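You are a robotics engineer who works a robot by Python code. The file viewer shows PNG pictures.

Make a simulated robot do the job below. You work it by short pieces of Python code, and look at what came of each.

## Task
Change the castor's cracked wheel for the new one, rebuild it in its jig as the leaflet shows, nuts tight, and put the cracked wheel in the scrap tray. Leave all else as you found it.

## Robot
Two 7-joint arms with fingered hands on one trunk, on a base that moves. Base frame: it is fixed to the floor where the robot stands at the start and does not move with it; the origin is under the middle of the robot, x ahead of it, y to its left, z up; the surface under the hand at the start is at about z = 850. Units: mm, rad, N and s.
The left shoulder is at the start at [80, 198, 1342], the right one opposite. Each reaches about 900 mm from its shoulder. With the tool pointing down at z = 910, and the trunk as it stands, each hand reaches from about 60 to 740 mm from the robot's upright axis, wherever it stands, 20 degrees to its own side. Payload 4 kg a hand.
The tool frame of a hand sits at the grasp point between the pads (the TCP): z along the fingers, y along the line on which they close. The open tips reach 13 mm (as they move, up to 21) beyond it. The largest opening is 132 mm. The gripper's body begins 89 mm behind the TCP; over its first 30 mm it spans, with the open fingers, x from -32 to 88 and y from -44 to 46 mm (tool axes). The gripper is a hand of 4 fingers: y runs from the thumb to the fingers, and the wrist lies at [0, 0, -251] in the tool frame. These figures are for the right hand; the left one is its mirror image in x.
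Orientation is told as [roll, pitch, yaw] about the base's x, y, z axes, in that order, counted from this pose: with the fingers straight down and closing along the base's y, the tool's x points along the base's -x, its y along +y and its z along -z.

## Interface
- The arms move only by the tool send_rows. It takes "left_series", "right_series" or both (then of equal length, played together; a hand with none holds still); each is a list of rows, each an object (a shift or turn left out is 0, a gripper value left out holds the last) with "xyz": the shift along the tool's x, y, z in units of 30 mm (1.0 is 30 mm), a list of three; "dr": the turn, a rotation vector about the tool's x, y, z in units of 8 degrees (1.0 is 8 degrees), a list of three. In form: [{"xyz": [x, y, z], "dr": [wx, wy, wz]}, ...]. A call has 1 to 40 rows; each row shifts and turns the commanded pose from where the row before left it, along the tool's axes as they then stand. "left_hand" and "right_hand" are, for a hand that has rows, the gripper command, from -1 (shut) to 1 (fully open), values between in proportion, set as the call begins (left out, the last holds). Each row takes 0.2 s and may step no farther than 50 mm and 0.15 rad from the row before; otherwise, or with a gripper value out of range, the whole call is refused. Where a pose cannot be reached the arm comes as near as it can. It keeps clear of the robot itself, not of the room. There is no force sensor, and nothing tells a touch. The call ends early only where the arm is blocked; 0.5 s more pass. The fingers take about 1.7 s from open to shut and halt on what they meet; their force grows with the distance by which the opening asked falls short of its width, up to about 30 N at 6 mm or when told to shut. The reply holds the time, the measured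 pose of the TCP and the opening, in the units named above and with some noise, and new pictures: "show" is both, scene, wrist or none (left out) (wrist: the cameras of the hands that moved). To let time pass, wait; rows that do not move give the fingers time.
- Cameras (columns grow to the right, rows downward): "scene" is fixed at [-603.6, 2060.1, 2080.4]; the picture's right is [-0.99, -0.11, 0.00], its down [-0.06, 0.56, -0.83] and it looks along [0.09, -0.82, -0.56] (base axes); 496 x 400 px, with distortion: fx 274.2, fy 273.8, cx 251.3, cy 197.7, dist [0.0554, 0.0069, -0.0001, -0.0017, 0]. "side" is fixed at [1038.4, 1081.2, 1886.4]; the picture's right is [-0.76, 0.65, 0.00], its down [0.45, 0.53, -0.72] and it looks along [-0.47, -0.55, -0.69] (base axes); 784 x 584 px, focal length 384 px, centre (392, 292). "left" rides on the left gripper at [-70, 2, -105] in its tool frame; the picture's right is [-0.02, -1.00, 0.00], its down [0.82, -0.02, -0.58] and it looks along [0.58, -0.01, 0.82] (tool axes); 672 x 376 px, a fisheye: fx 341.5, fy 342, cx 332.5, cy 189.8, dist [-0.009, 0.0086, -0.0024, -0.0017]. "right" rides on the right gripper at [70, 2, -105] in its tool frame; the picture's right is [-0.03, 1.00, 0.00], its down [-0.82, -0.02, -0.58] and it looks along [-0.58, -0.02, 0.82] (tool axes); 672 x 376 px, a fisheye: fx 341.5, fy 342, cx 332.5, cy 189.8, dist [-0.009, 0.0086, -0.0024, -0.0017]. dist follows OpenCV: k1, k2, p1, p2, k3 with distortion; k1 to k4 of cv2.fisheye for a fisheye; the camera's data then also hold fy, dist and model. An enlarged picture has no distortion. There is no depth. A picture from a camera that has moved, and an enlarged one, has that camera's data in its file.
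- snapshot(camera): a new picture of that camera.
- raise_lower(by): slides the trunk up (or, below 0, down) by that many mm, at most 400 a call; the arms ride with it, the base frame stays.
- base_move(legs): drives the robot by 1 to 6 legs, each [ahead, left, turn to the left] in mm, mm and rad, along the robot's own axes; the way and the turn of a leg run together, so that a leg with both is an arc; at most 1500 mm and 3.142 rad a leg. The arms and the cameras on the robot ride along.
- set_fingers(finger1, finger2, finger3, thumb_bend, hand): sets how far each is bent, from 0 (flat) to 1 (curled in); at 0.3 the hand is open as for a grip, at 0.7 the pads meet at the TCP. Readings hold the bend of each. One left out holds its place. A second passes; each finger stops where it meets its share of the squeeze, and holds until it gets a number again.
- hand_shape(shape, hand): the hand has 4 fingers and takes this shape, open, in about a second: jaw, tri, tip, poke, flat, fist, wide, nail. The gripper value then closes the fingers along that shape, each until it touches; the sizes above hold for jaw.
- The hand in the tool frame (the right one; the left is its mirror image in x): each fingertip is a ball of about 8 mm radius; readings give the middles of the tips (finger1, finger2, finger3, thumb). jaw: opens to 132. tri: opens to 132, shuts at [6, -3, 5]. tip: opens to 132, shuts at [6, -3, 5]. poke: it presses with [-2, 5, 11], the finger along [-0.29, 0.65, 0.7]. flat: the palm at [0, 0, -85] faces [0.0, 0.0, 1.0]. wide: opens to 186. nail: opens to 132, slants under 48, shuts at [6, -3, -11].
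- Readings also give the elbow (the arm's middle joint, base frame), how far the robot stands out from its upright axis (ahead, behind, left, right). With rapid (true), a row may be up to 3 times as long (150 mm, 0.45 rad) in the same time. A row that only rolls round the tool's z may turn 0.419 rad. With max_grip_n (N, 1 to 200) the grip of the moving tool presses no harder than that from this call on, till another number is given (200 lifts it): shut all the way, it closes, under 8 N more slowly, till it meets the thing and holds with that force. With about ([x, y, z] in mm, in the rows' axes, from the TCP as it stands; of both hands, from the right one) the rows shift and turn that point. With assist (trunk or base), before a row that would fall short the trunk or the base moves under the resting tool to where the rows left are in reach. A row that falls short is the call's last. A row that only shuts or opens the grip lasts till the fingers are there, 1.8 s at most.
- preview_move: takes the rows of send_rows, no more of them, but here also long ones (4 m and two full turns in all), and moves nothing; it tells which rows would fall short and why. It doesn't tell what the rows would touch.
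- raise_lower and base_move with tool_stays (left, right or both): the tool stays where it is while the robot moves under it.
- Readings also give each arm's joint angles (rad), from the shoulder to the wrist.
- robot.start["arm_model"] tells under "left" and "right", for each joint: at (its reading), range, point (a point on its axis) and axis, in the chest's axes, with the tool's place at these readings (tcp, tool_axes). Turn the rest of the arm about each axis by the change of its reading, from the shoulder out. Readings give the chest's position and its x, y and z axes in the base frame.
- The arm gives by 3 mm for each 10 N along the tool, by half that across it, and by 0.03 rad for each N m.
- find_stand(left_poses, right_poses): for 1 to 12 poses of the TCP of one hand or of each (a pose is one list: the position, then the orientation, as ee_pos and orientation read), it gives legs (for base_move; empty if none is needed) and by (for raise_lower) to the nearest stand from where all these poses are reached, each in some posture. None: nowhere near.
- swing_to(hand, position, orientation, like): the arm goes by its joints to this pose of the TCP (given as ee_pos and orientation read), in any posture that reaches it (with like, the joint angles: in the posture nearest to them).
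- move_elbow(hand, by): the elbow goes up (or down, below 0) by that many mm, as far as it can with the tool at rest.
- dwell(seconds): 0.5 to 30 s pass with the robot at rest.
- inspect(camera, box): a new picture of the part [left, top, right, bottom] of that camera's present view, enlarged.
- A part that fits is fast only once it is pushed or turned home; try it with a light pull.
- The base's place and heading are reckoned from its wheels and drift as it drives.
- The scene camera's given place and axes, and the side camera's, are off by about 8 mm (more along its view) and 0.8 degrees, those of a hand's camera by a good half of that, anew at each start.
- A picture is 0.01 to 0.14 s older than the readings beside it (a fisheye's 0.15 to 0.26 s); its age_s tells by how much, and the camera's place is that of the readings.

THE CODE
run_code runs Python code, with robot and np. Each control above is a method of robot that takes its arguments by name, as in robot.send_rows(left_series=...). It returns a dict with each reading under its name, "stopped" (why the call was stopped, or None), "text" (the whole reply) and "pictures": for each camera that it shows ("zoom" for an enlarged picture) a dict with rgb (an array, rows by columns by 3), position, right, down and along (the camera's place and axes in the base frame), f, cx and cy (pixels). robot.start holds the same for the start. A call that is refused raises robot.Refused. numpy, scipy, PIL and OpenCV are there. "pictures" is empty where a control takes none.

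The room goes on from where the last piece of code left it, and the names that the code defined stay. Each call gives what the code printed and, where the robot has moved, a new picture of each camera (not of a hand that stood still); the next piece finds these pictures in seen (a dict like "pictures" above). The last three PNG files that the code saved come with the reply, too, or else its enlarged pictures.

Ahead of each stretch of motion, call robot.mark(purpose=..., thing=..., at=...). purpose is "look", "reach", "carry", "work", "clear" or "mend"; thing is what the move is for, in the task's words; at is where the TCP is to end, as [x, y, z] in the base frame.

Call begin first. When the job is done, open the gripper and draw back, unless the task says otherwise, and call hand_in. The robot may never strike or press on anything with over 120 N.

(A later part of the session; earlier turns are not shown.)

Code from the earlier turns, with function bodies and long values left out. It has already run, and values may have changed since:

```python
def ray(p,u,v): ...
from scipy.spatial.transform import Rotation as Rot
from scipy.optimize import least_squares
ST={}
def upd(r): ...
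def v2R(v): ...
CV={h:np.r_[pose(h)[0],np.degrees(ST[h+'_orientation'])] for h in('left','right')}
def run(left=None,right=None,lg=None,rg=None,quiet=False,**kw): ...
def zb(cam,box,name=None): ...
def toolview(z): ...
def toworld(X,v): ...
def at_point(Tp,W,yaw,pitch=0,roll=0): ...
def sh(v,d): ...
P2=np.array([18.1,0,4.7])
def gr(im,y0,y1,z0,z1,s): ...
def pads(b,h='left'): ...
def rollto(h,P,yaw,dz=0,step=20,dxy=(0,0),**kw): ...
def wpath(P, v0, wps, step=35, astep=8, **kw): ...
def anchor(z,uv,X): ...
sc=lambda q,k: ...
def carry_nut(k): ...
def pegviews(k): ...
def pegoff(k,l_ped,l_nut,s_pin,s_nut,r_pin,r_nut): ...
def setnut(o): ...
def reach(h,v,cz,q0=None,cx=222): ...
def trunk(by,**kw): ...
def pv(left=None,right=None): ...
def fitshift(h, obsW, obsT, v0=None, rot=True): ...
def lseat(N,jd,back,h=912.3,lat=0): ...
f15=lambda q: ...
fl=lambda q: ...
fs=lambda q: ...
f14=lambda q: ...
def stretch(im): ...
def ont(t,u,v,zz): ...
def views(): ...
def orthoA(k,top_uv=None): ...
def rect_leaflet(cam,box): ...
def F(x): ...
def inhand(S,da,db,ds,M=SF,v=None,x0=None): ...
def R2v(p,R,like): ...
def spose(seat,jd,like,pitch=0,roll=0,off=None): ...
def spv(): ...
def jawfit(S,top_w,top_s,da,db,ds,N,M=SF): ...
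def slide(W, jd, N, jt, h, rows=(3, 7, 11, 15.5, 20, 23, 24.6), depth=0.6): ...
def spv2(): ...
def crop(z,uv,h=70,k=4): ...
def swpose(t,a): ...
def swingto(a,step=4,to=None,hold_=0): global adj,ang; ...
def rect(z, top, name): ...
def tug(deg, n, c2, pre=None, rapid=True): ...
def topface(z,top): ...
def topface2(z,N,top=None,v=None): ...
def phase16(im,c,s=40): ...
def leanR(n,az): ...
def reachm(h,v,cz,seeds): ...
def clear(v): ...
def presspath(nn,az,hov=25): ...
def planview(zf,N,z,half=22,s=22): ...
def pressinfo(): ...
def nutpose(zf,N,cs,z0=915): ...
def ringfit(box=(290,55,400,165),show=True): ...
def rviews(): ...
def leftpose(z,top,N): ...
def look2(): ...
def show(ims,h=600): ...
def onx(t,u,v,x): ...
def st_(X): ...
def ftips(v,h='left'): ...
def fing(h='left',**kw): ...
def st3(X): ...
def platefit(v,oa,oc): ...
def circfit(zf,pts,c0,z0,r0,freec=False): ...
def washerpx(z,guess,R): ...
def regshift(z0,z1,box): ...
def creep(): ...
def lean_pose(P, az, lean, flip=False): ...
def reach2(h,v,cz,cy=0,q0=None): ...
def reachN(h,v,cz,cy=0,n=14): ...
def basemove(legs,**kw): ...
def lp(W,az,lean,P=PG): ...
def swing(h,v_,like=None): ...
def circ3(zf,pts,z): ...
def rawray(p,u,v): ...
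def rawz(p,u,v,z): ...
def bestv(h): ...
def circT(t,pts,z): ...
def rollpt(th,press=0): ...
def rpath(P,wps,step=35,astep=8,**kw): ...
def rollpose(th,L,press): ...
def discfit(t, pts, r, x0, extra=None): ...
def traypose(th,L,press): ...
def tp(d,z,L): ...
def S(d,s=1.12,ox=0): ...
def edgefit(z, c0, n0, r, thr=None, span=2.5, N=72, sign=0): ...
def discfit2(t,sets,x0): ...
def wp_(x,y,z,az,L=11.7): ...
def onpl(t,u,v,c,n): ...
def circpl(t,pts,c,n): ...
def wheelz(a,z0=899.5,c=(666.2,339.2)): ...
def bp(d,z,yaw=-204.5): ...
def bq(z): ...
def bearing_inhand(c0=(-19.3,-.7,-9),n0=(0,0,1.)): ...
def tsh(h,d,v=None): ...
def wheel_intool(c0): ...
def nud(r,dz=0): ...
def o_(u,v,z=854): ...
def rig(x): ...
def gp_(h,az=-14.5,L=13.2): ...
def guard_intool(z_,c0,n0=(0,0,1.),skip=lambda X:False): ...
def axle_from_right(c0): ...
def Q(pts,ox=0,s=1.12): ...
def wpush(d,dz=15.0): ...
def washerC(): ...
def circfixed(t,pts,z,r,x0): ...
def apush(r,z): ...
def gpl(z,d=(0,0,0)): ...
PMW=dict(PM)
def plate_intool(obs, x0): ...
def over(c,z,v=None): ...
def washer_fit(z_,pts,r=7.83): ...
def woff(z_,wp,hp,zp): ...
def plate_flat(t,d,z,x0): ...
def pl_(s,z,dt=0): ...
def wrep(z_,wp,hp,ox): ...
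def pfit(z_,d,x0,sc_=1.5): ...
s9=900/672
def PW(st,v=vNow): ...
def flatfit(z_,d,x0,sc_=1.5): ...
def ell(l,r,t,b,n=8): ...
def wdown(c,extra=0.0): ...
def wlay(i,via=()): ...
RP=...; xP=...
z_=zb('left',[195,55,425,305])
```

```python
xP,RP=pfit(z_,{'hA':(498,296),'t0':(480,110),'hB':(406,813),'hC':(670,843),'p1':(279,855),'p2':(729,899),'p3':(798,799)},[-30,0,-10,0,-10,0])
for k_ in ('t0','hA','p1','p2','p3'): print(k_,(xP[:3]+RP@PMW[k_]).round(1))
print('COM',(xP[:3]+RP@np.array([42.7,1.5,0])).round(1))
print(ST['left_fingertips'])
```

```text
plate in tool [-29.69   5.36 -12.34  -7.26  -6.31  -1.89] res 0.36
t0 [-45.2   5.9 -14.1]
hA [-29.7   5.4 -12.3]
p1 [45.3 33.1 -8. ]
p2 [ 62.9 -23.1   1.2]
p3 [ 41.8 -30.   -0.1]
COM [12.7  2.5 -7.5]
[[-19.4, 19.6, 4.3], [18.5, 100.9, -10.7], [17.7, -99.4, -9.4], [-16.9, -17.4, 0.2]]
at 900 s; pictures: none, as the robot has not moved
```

```python
robot.mark(purpose='mend',thing='upper plate back flat on the bench',at=list(CV['left'][:3].round(1)))
fing('left',finger1=0.57,thumb_bend=0.545)
print(ST['left_bend'])
z1=zb('left',[195,55,425,305])
fing('left',finger1=0.53,thumb_bend=0.52)
print(ST['left_bend'])
z_=zb('left',[205,50,435,300]);show([z1['rgb'],z_['rgb']],900)
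```

```text
901.1 left [[-17.7, 30.6, 4.4], [18.5, 100.9, -10.7], [17.7, -99.4, -9.4], [-18.9, -29.6, 3.1]] err [-0.7 -1.9  2.1  0.2  0.   0.3]
[0.56, 0.03, 0.04, 0.54]
  902.0 left [[-17.6, 35.1, 5.0], [18.5, 100.9, -10.7], [17.7, -99.4, -9.4], [-19.2, -31.9, 3.0]] err [-0.7 -2.   2.   0.2  0.   0.3]
[0.53, 0.03, 0.04, 0.45]
at 902 s; pictures: scene, left, side, d230.png
```

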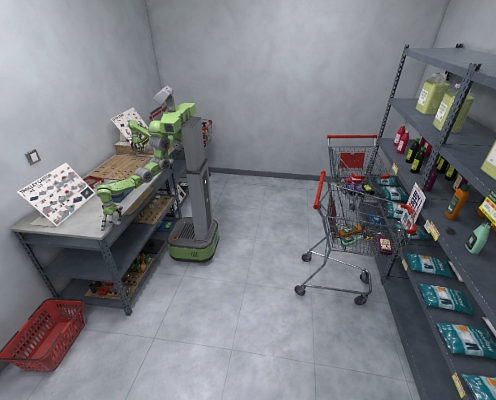

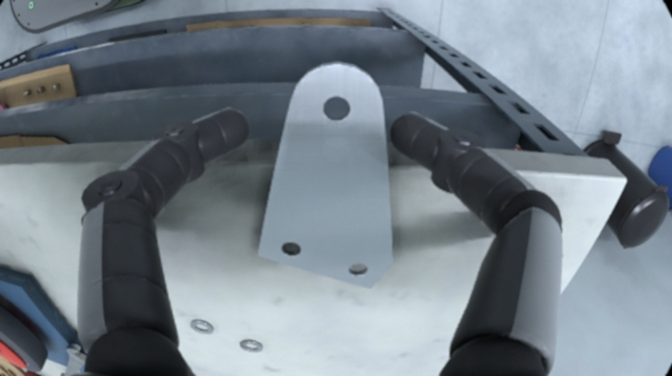

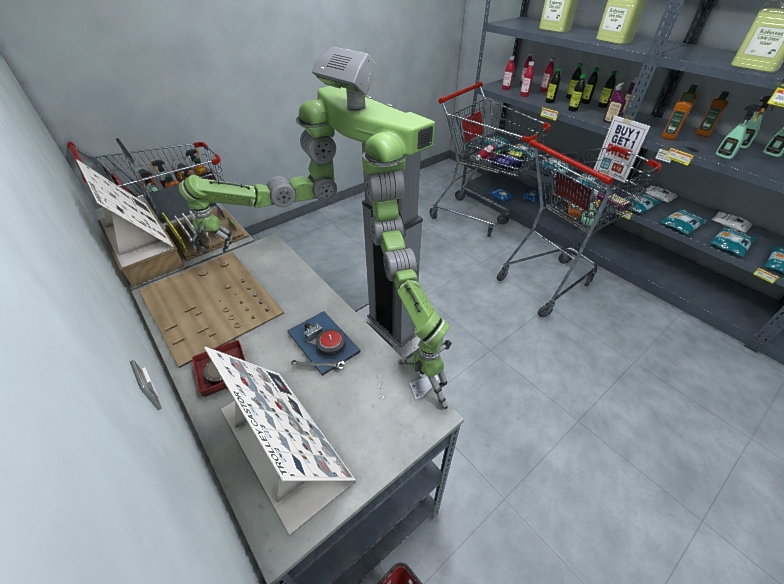

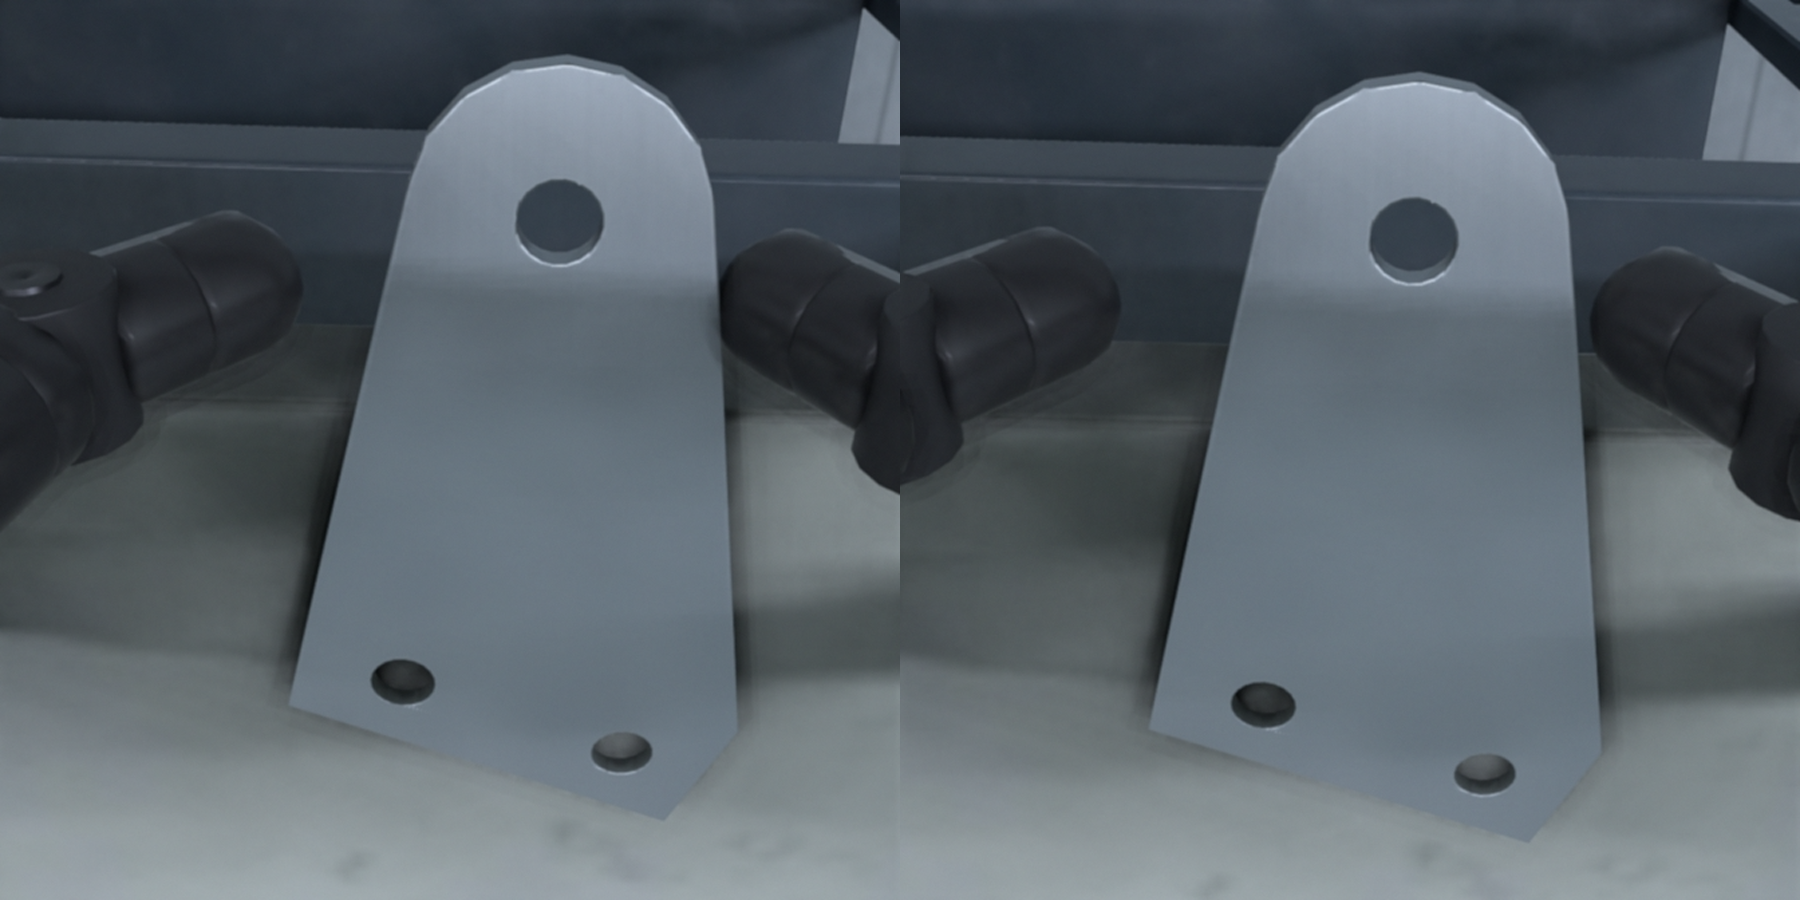

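```python
xP,RP=pfit(z_,{'hA':(514,241),'t0':(519,84),'hB':(363,705),'hC':(585,774),'p1':(249,729),'p2':(629,842),'p3':(702,750)},[-30,-3,0,0,0,3],s9)
t=toolview(z_)
for q in [(120,421),(300,426),(700,437),(760,438)]:
    e_=ont(t,q[0]/s9,q[1]/s9,xP[2]+3);print(e_.round(1),(RP.T@(e_-xP[:3])).round(1))
vNow=CV['left'].copy();PLcmd=(toworld(xP[:3],vNow),v2R(vNow)@RP);print(PLcmd,np.degrees(np.arctan2(PLcmd[1][1,0],PLcmd[1][0,0])))
```

```text
plate in tool [-28.51  -4.53   1.1   -0.32  -0.09   2.56] res 0.39
[-4.  40.2  4.1] [ 26.5 -43.6  -3.2]
[-4.  19.2  4.1] [ 25.6 -22.6  -3.1]
[ -3.9 -27.6   4.1] [23.5 24.2 -2.8]
[ -4.  -34.7   4.1] [23.2 31.2 -2.8]
(array([494.266, 649.397, 850.746]), array([[ 0.996,  0.086,  0.002],
       [-0.086,  0.996,  0.005],
       [-0.002, -0.006,  1.   ]])) -4.918653938777073
at 902 s; pictures: none, as the robot has not moved
```

```python
tgt=PLcmd[0]+PLcmd[1]@np.array([13.0,0,-1.5]);vG=at_point(P2,tgt,-4.9);print(vG)
robot.mark(purpose='mend',thing='upper plate, new grip on its nose',at=list(vG[:3].round(1)))
v0_=CV['left'].copy()
run(left=[sh(v0_,[0,0,6]),sh(v0_,[0,0,16]),sh(v0_,[1,0,23])],quiet=True)
fing('left',finger1=0.0,thumb_bend=0.0,finger2=0.545,finger3=0.545)
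rollto('left',np.zeros(3),-4.9,dz=(vG[2]+17)-CV['left'][2],dxy=tuple(vG[:2]-CV['left'][:2]),step=18)
run(left=[sh(vG,[0,0,14]),sh(vG,[0,0,12]),sh(vG,[0,0,12])])
print(ST['left_fingertips'],ST['left_bend'])
z_=zb('left',[195,20,455,300]);show([z_['rgb']],1008)
```

```text
[525.249 646.728 853.925   0.      0.     -4.9  ]
  904.3 left [[-17.9, 69.9, 1.0], [17.4, 69.8, 7.1], [17.4, -67.3, 8.0], [-19.3, -71.4, -0.3]] err [-0.8 -2.6  1.7  0.2  0.   0.3]
907.0 yaw -4.9 err [-2.4 -2.2  3.4 -0.1  0.2  0.7] tips [[17.7, 33.8, 4.9], [19.0, -34.8, 5.7]] q7 1.033
908.1 l cmd [525.2 646.7 865.9   0.    0.   -4.9] err [-1.15 -1.33  3.47 -0.17  0.17  0.43] camerr [ 0.48 -1.13  2.19 -0.11  0.01  0.48] w 191.8 q [1.122, 0.176, 1.391, 0.058, 0.656, -1.988, 1.031] chestz 1271.9
[[-18.1, 104.6, -13.5], [17.7, 33.8, 4.9], [19.0, -34.8, 5.7], [-18.0, -101.4, -12.3]] [0.0, 0.54, 0.54, 0.17]
at 908 s; pictures: scene, left, side, d231.png
```

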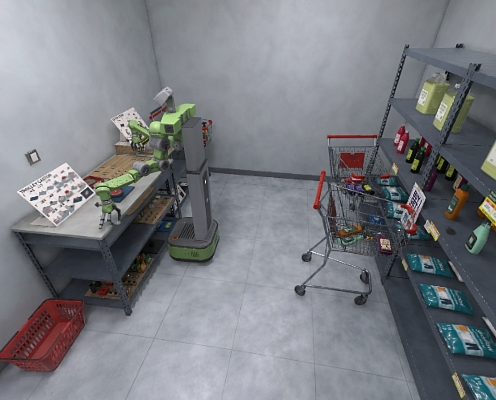

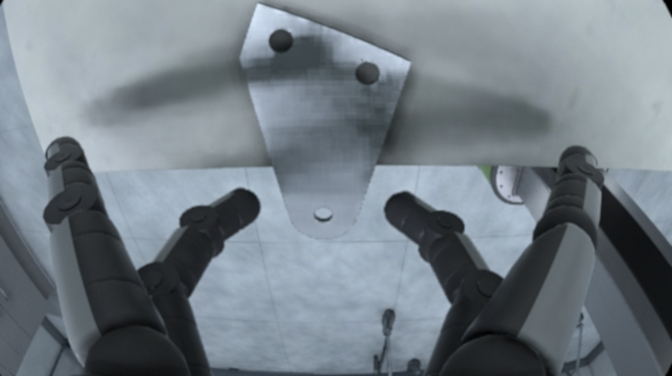

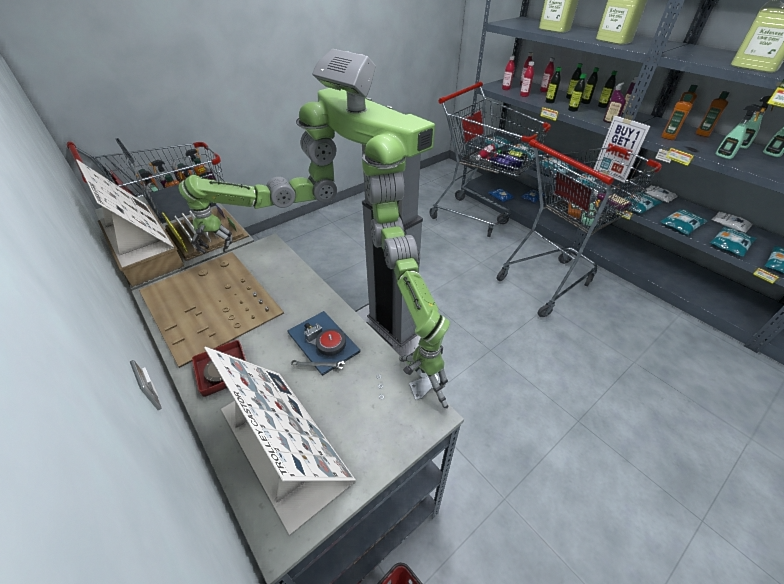

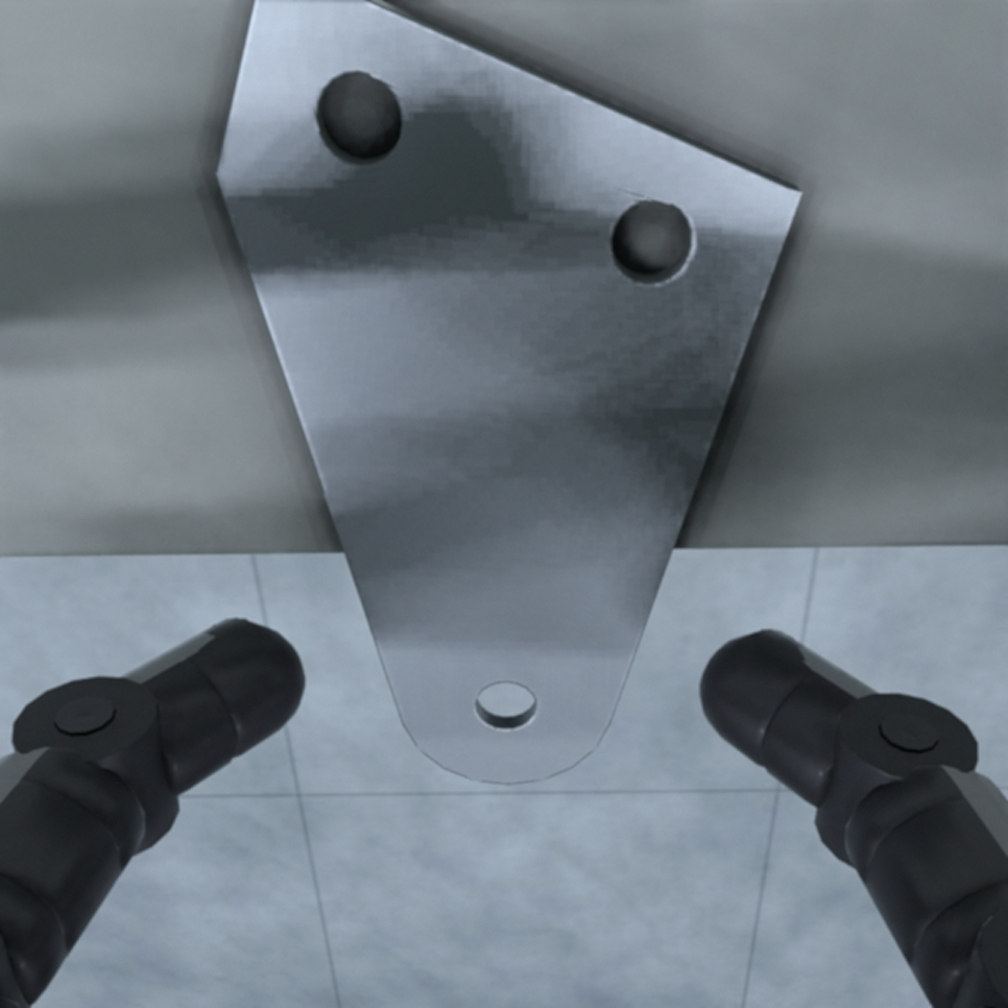

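```python
xP,RP=pfit(z_,{'hA':(506,706),'hB':(654,241),'hC':(359,117),'p1':(801,192),'p3':(216,176)},[31,0,15,0,0,180])
t=toolview(z_)
for q in [(200,553),(340,551),(680,547),(800,546)]:
    e_=ont(t,q[0]/1.5,q[1]/1.5,xP[2]+3);print(e_.round(1),(RP.T@(e_-xP[:3])).round(1))
g_=xP[:3]+RP@np.array([13.0,0,-1.5]);print(g_)
```

```text
plate in tool [ 30.3   -0.82  15.86  -2.26   0.11 180.17] res 0.6
[ 6.9 41.6 18.9] [23.2 42.6 -1.4]
[ 6.  22.4 18.9] [24.2 23.4 -2.1]
[  4.  -24.   18.9] [ 26.4 -22.9  -4. ]
[  3.3 -40.3  18.9] [ 27.1 -39.2  -4.6]
[17.3   -0.913 17.332]
at 908 s; pictures: none, as the robot has not moved
```

```python
vG=tsh('left',[g_[0]-18.2+0.3,g_[1]+0.4,g_[2]-5.5]);print(vG)
run(left=[sh(vG,[0,0,8]),sh(vG,[0,0,4]),sh(vG,[0,0,1.5]),sh(vG,[0,0,0.5]),sh(vG,[0,0,0.5]),sh(vG,[0,0,0.5])])
print(ST['left_fingertips'],ST['left_bend'])
za=zb('left',[225,0,425,130]);zc=zb('left',[235,160,415,290]);show([za['rgb'],zc['rgb']],900)
```

```text
[525.803 646.166 854.094   0.      0.     -4.9  ]
909.4 l cmd [525.8 646.2 854.6   0.    0.   -4.9] err [-1.6  -0.37  2.91 -0.17  0.17  0.43] camerr [-0.11 -1.51  1.53 -0.19  0.02  0.57] w 191.8 q [1.121, 0.169, 1.365, 0.068, 0.639, -1.957, 1.018] chestz 1271.9
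[[-18.1, 104.6, -13.5], [17.7, 33.8, 4.9], [19.0, -34.8, 5.7], [-18.8, -101.8, -12.5]] [0.0, 0.54, 0.54, 0.17]
at 909 s; pictures: scene, left, side, d232.png
```

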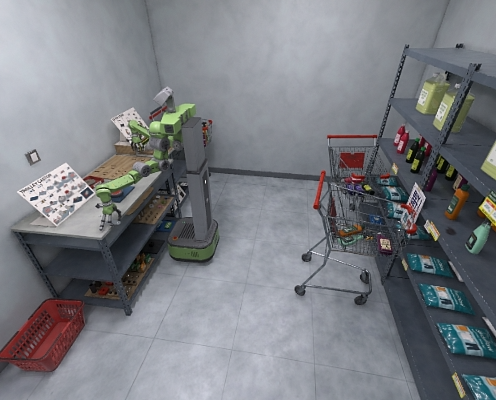

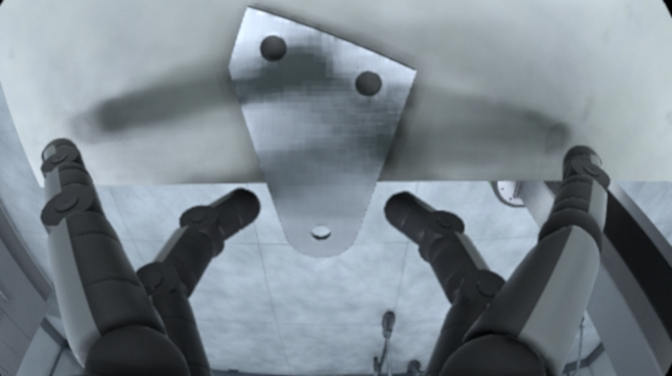

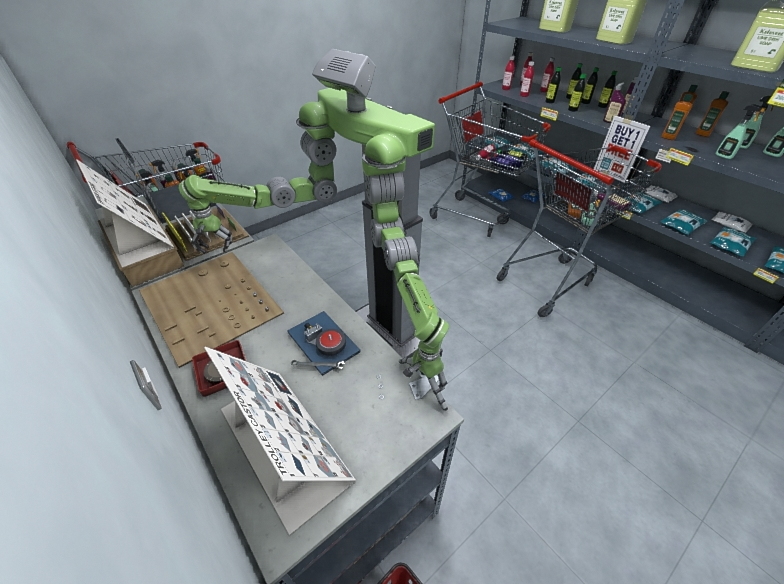

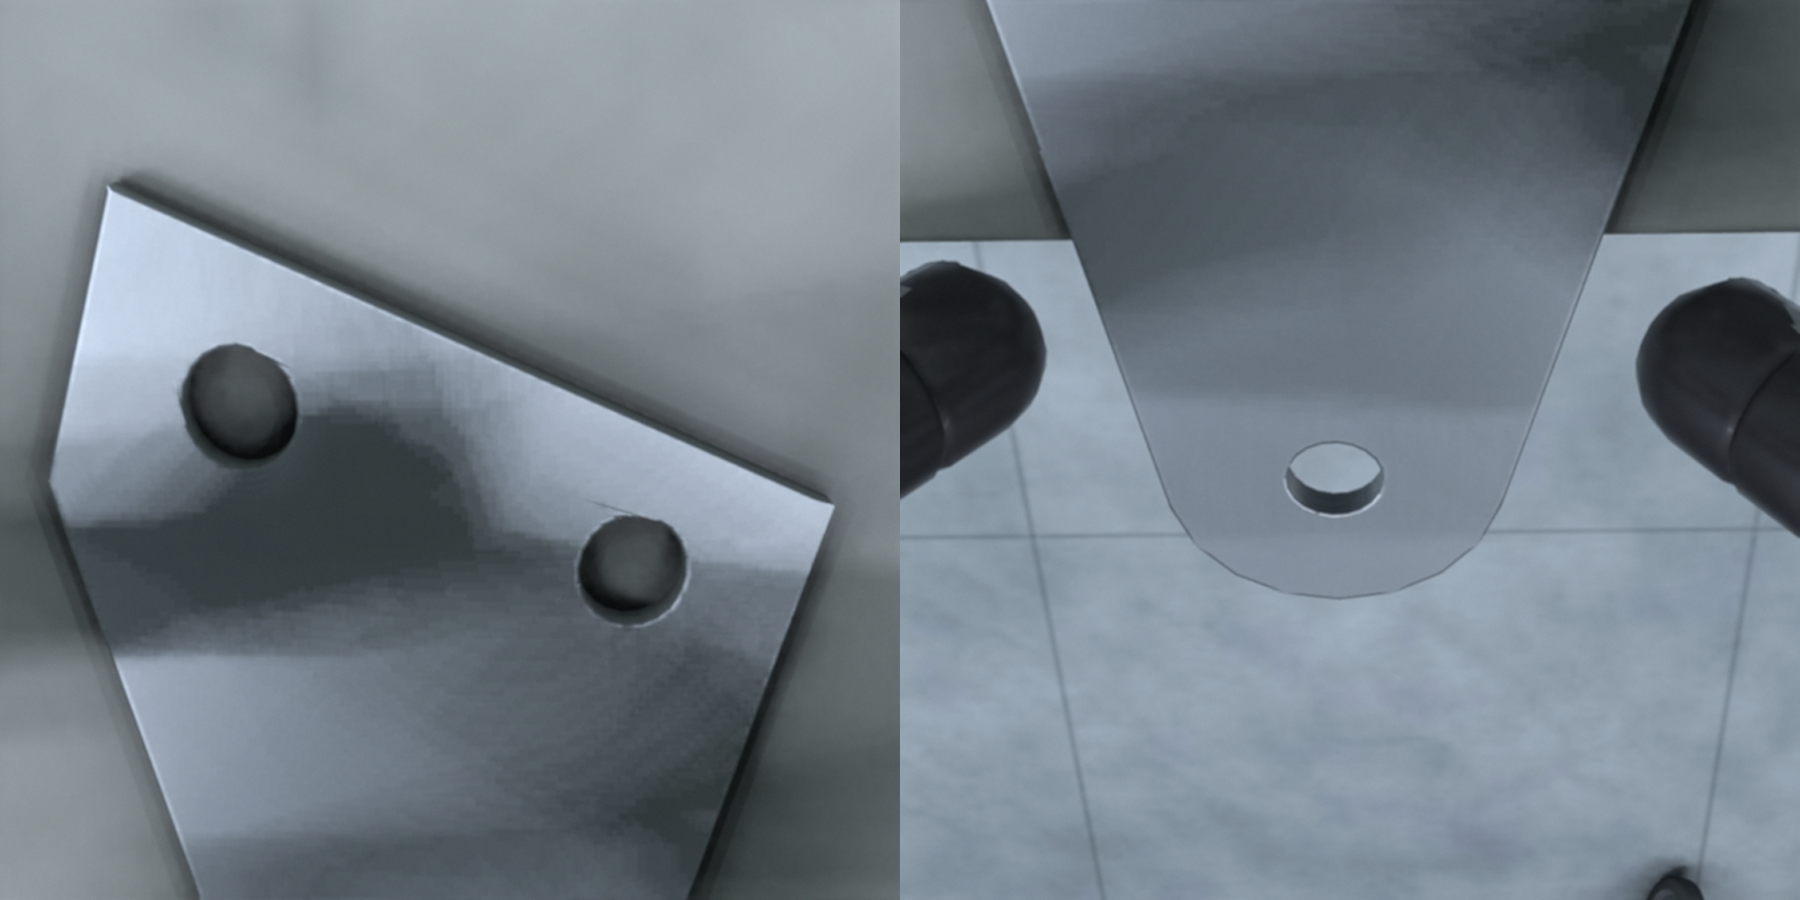

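```python
def sc_d(d,s_): return {k_:(u/s_,v/s_) for k_,(u,v) in d.items()}
obs=[(toolview(za),sc_d({'hB':(633,570),'hC':(238,406),'p1':(834,504),'p2':(108,185),'p3':(49,483)},s9)),(toolview(zc),sc_d({'hA':(435,479),'t0':(440,598)},s9))]
xP,RP=plate_intool(obs,[31,0,4,0,0,180])
def plevel(obs,x0,rp=(0,0)):
    def Rm(x): return Rot.from_euler('xyz',[rp[0],rp[1],x[3]],degrees=True).as_matrix()@np.diag([1,-1,-1.])
    def f(x): return np.concatenate([np.cross(x[:3]+Rm(x)@PMW[k_]-t['position'],ray(t,*uv)) for t,d in obs for k_,uv in d.items()])
    s=least_squares(f,x0,loss='soft_l1',f_scale=.3);print('level',s.x.round(2),np.abs(s.fun).reshape(-1,3).max(1).round(2));return s.x,Rm(s.x)
xL,RL=plevel(obs,[31,0,4,180])
for t,d in obs:
    for k_,uv in d.items(): print(k_,(RL.T@(ont(t,*uv,xL[2])-xL[:3])).round(2),PMW[k_])
```

```text
plate in tool [ 30.72  -0.33   3.73  -2.73  -0.32 179.89] res 0.53
level [ 30.75  -0.29   3.82 180.2 ] [0.35 0.69 0.22 0.22 0.3  0.27 0.21]
hB [ 67.97 -14.85   0.  ] [ 67.6 -15.2   0. ]
hC [79.74 17.21  0.  ] [79.3 16.5  0. ]
p1 [ 73.85 -30.65   0.  ] [ 74.026 -30.414   0.   ]
p2 [94.25 25.4   0.  ] [94.394 25.628  0.   ]
p3 [73.43 32.93  0.  ] [73.562 33.247  0.   ]
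hA [0.01 0.36 0.  ] [0. 0. 0.]
t0 [-15.82  -0.32   0.  ] [-15.623  -0.036   0.   ]
at 909 s; pictures: none, as the robot has not moved
```

```python
robot.mark(purpose='reach',thing='upper plate',at=list(CV['left'][:3].round(1)))
pads(0.588)
z1=zb('left',[235,160,415,290])
pads(0.612)
zc=zb('left',[235,160,415,290]);show([z1['rgb'],zc['rgb']],900)
```

```text
910.3 pads [[17.9, 27.9, 5.4], [17.7, -27.5, 6.3]]
  911.3 pads [[17.8, 24.6, 5.2], [18.1, -25.0, 5.9]]
at 911 s; pictures: scene, side, d233.png
```

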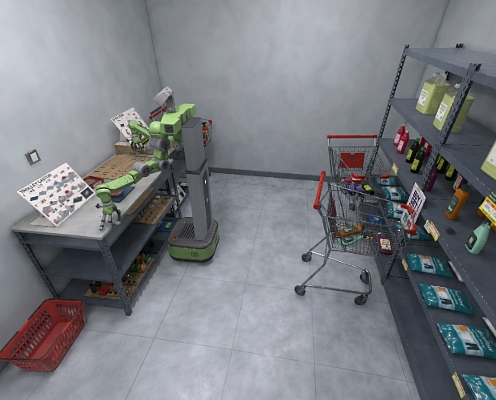

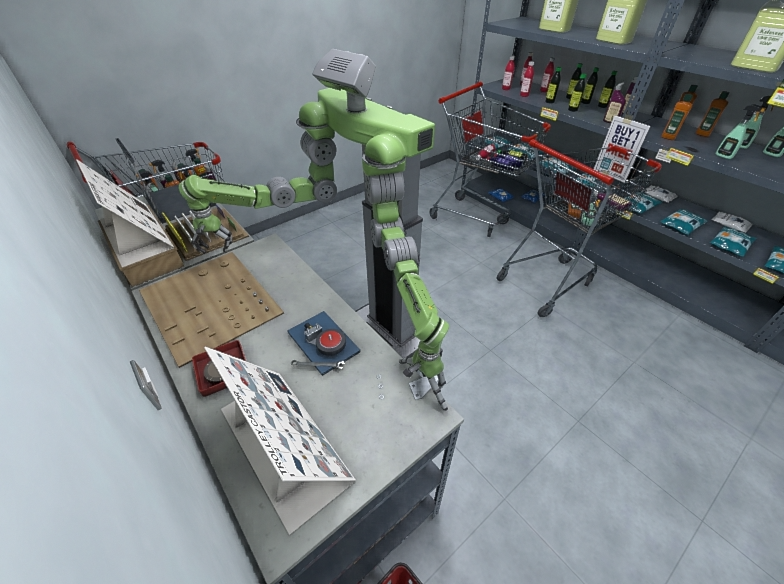

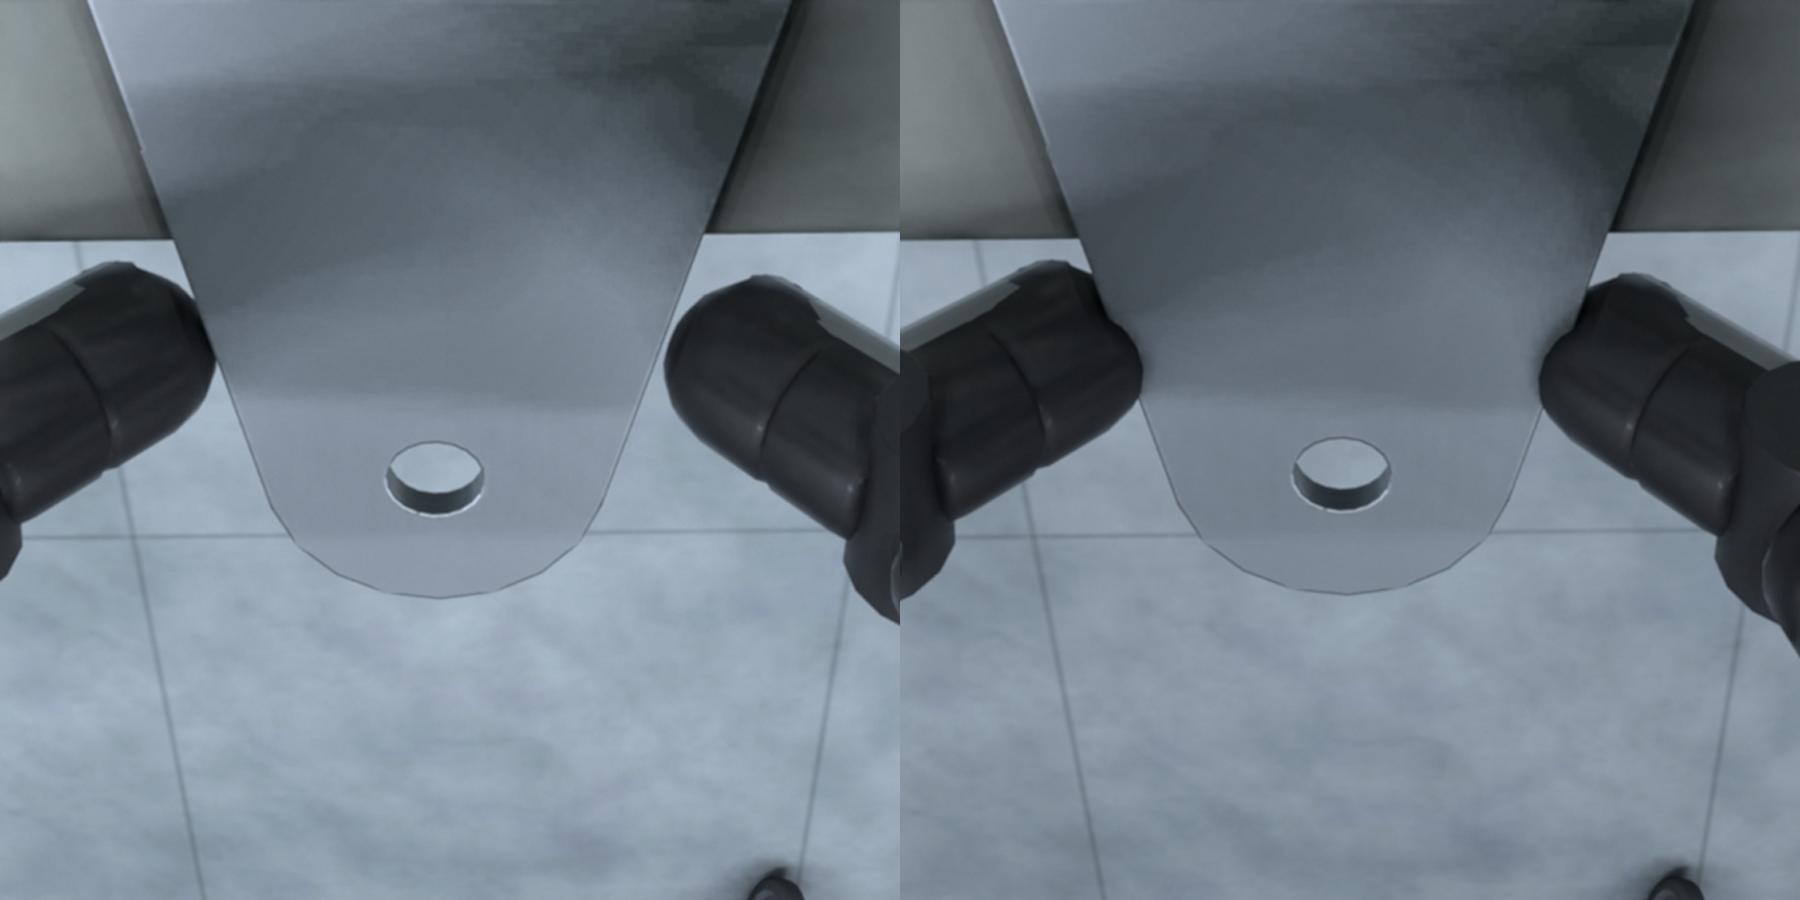

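```python
vG0=CV['left'].copy();PIV=np.array([-63.6,0,6.8]);Wp=toworld(PIV,vG0)
def tilt(a,dz=0,dx=0): return at_point(PIV,Wp+np.array([dx,0,dz]),vG0[5],a,0)
robot.mark(purpose='work',thing='upper plate, tilt up for a four-finger grip',at=list(tilt(14)[:3].round(1)))
run(left=[tilt(a) for a in (0.7,2,3.5,5,6,6,6)])
print(ST['left_fingertips'])
za=zb('left',[225,0,425,130]);zc=zb('left',[235,160,415,290]);show([za['rgb'],zc['rgb']],900)
```

```text
912.8 l cmd [526.9 646.1 861.2   0.    6.   -4.9] err [-1.86 -1.88  3.5   0.17 -0.1   0.43] camerr [-1.76 -0.9   1.84  0.09 -0.18  0.53] w 191.7 q [1.073, 0.227, 1.332, 0.049, 0.579, -2.021, 1.094] chestz 1268.0
[[-18.1, 104.6, -13.5], [17.8, 24.6, 5.2], [18.1, -25.0, 5.9], [-18.8, -101.8, -12.5]]
at 913 s; pictures: scene, left, side, d234.png
```

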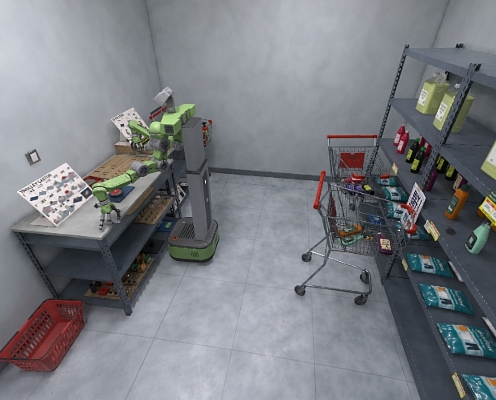

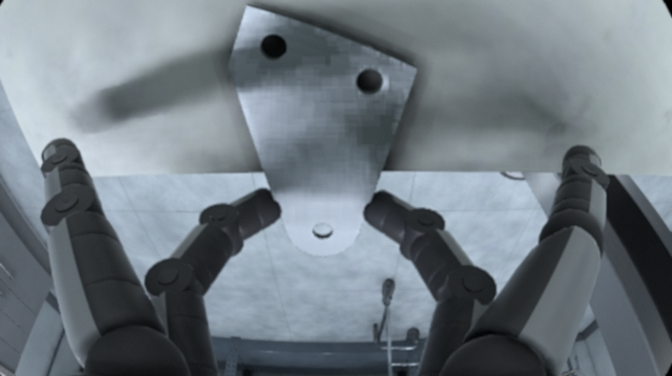

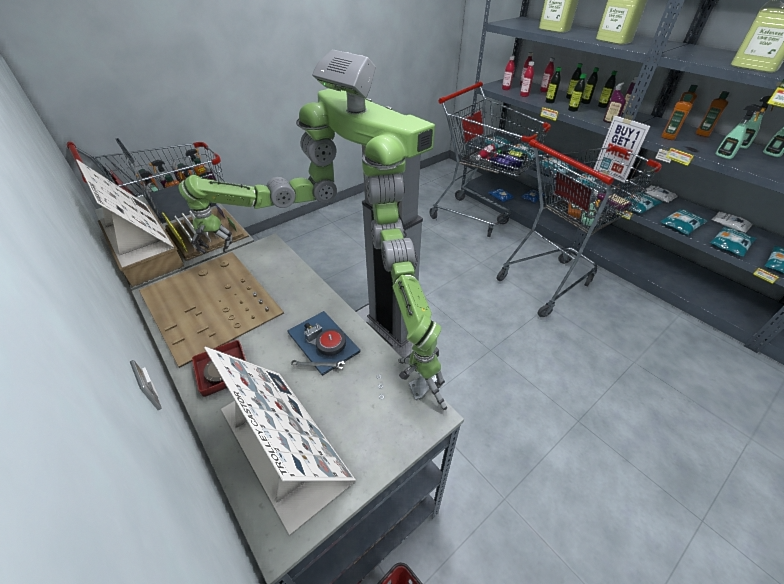

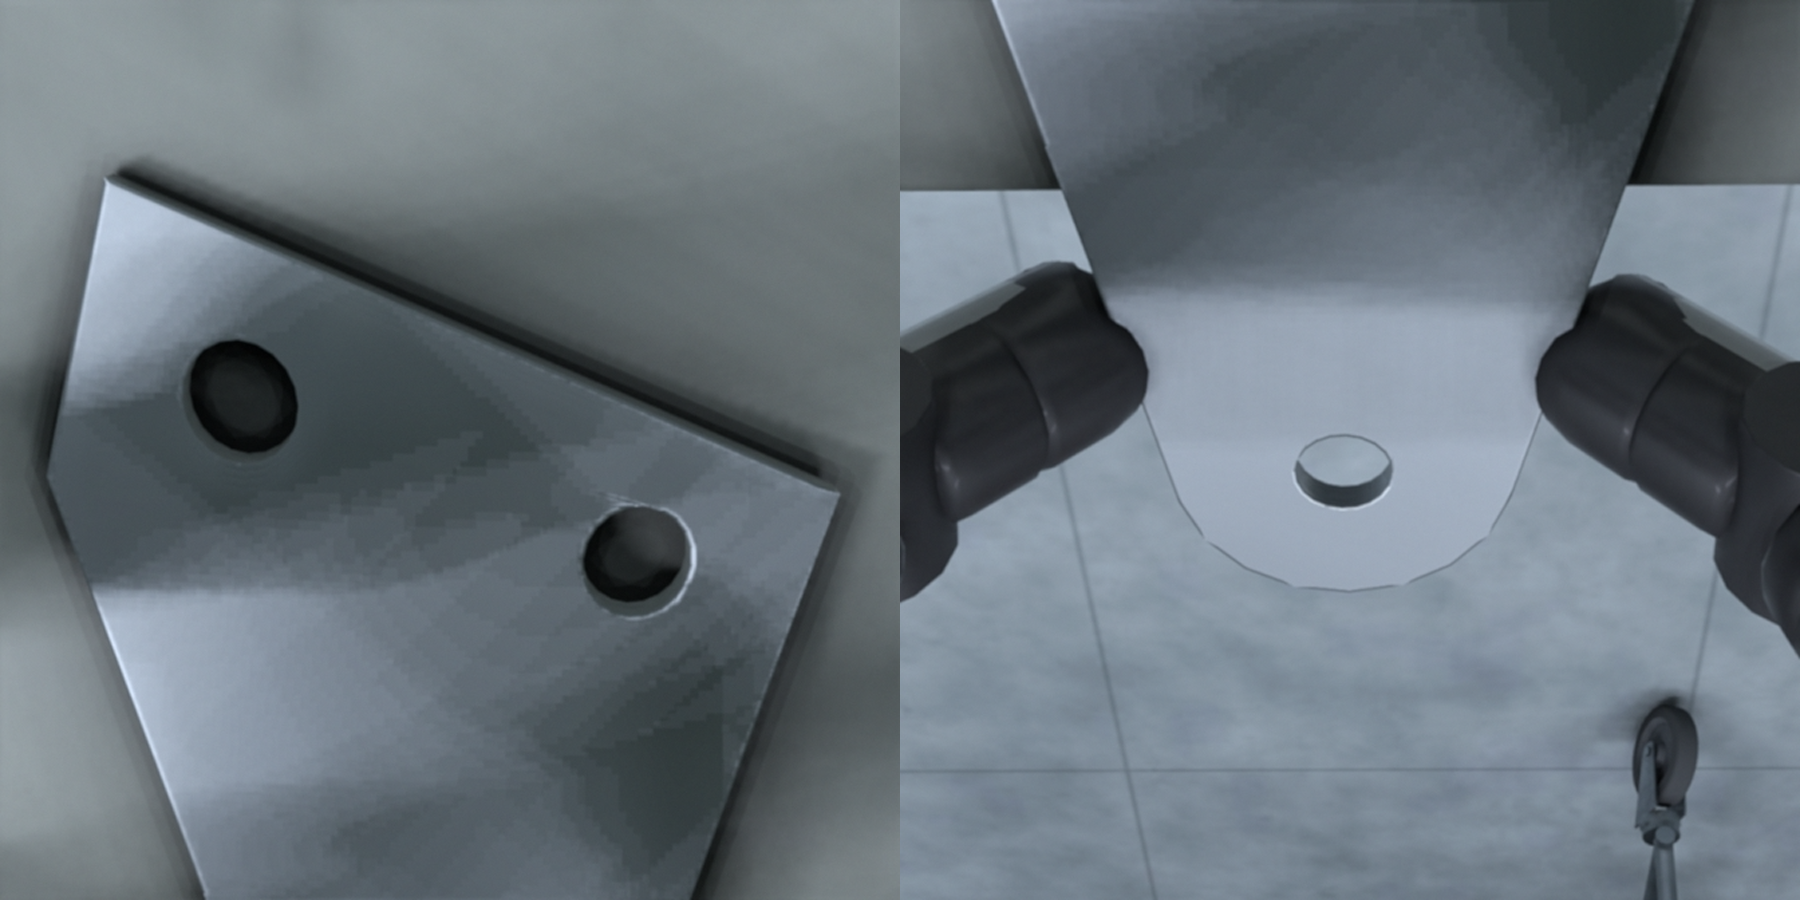

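```python
run(left=[tilt(a) for a in (7,9,11,13,14,14)])
fing('left',finger1=0.48,thumb_bend=0.48)
print(ST['left_bend'])
z_=zb('left',[195,10,455,290]);show([z_['rgb']],1008)
```

```text
914.6 l cmd [529.3 645.9 869.8   0.   14.   -4.9] err [-0.62 -0.96  3.22 -0.11 -0.13  0.14] camerr [ 0.32 -1.48  2.5  -0.14 -0.3   0.25] w 191.7 q [1.007, 0.321, 1.192, 0.127, 0.55, -2.178, 1.222] chestz 1266.2
  915.8 left [[-18.3, 85.9, 0.3], [17.5, 24.3, 4.7], [18.1, -25.0, 5.9], [-19.3, -67.7, 6.9]] err [-0.8 -1.2  2.8 -0.2 -0.1  0.1]
[0.18, 0.6, 0.6, 0.34]
at 916 s; pictures: scene, left, side, d235.png
```

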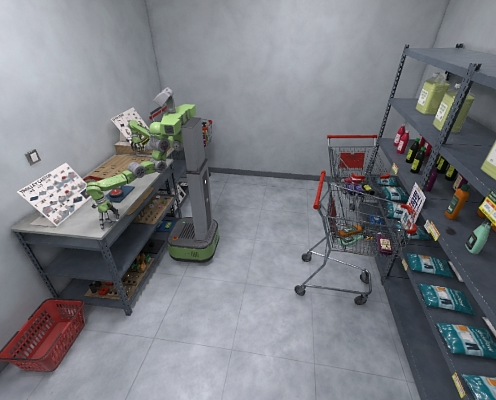

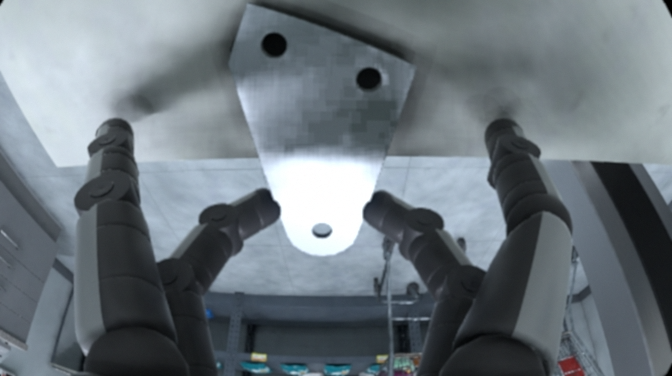

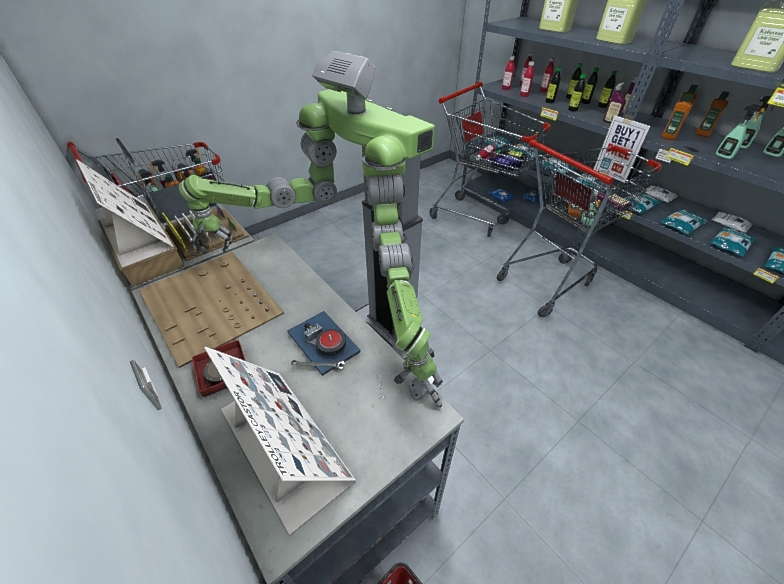

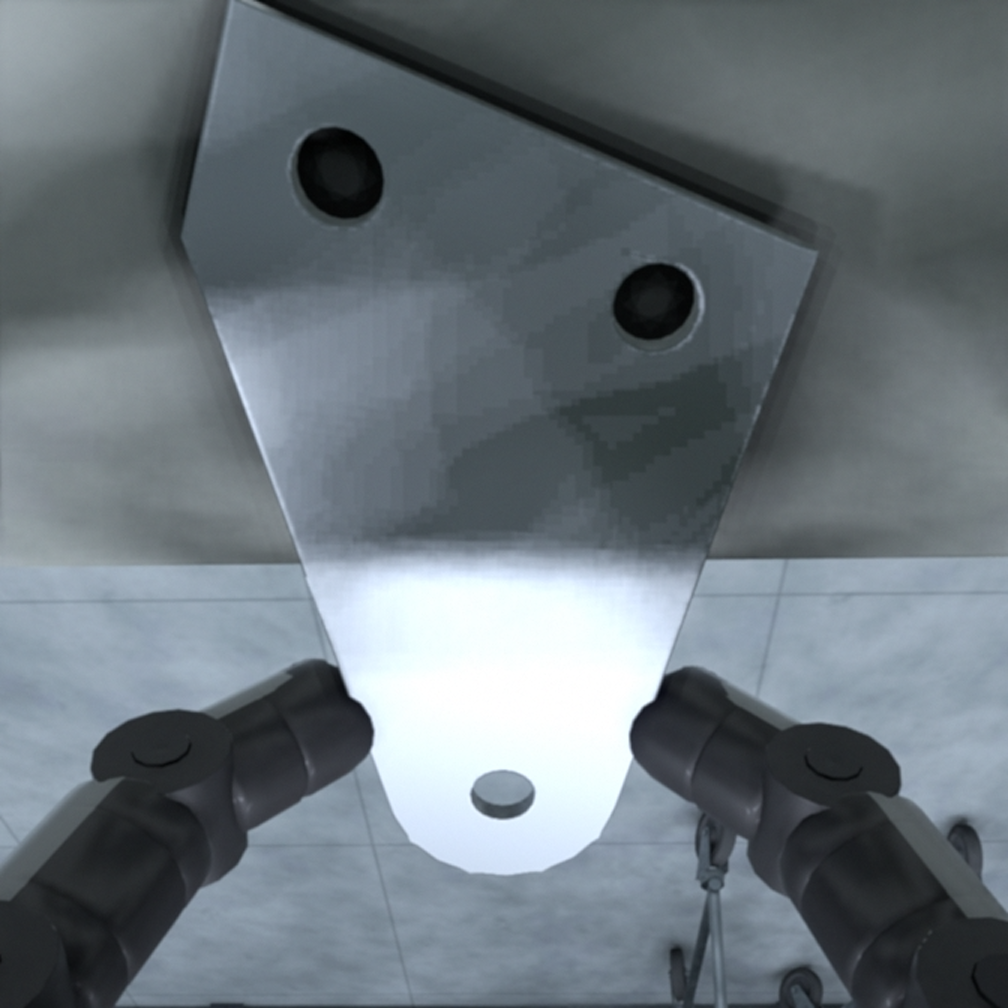

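```python
fing('left',finger1=0.48,thumb_bend=0.48)
print(ST['left_bend'])
if ST['left_fingertips'][0][1]>48:
    upd(robot.dwell(seconds=1.0));print(ST['left_fingertips'],ST['left_bend'])
z_=zb('left',[185,0,465,290]);show([z_['rgb']],1008)
```

```text
917.0 left [[-18.3, 71.0, 6.0], [18.2, 24.4, 6.2], [17.8, -25.6, 5.8], [-19.6, -45.1, 5.4]] err [-0.8 -1.2  2.8 -0.2 -0.1  0.1]
[0.32, 0.6, 0.6, 0.48]
[[-18.3, 71.0, 6.0], [18.2, 24.4, 6.2], [17.8, -25.6, 5.8], [-19.6, -45.1, 5.4]] [0.32, 0.6, 0.6, 0.48]
at 918 s; pictures: scene, left, side, d236.png
```

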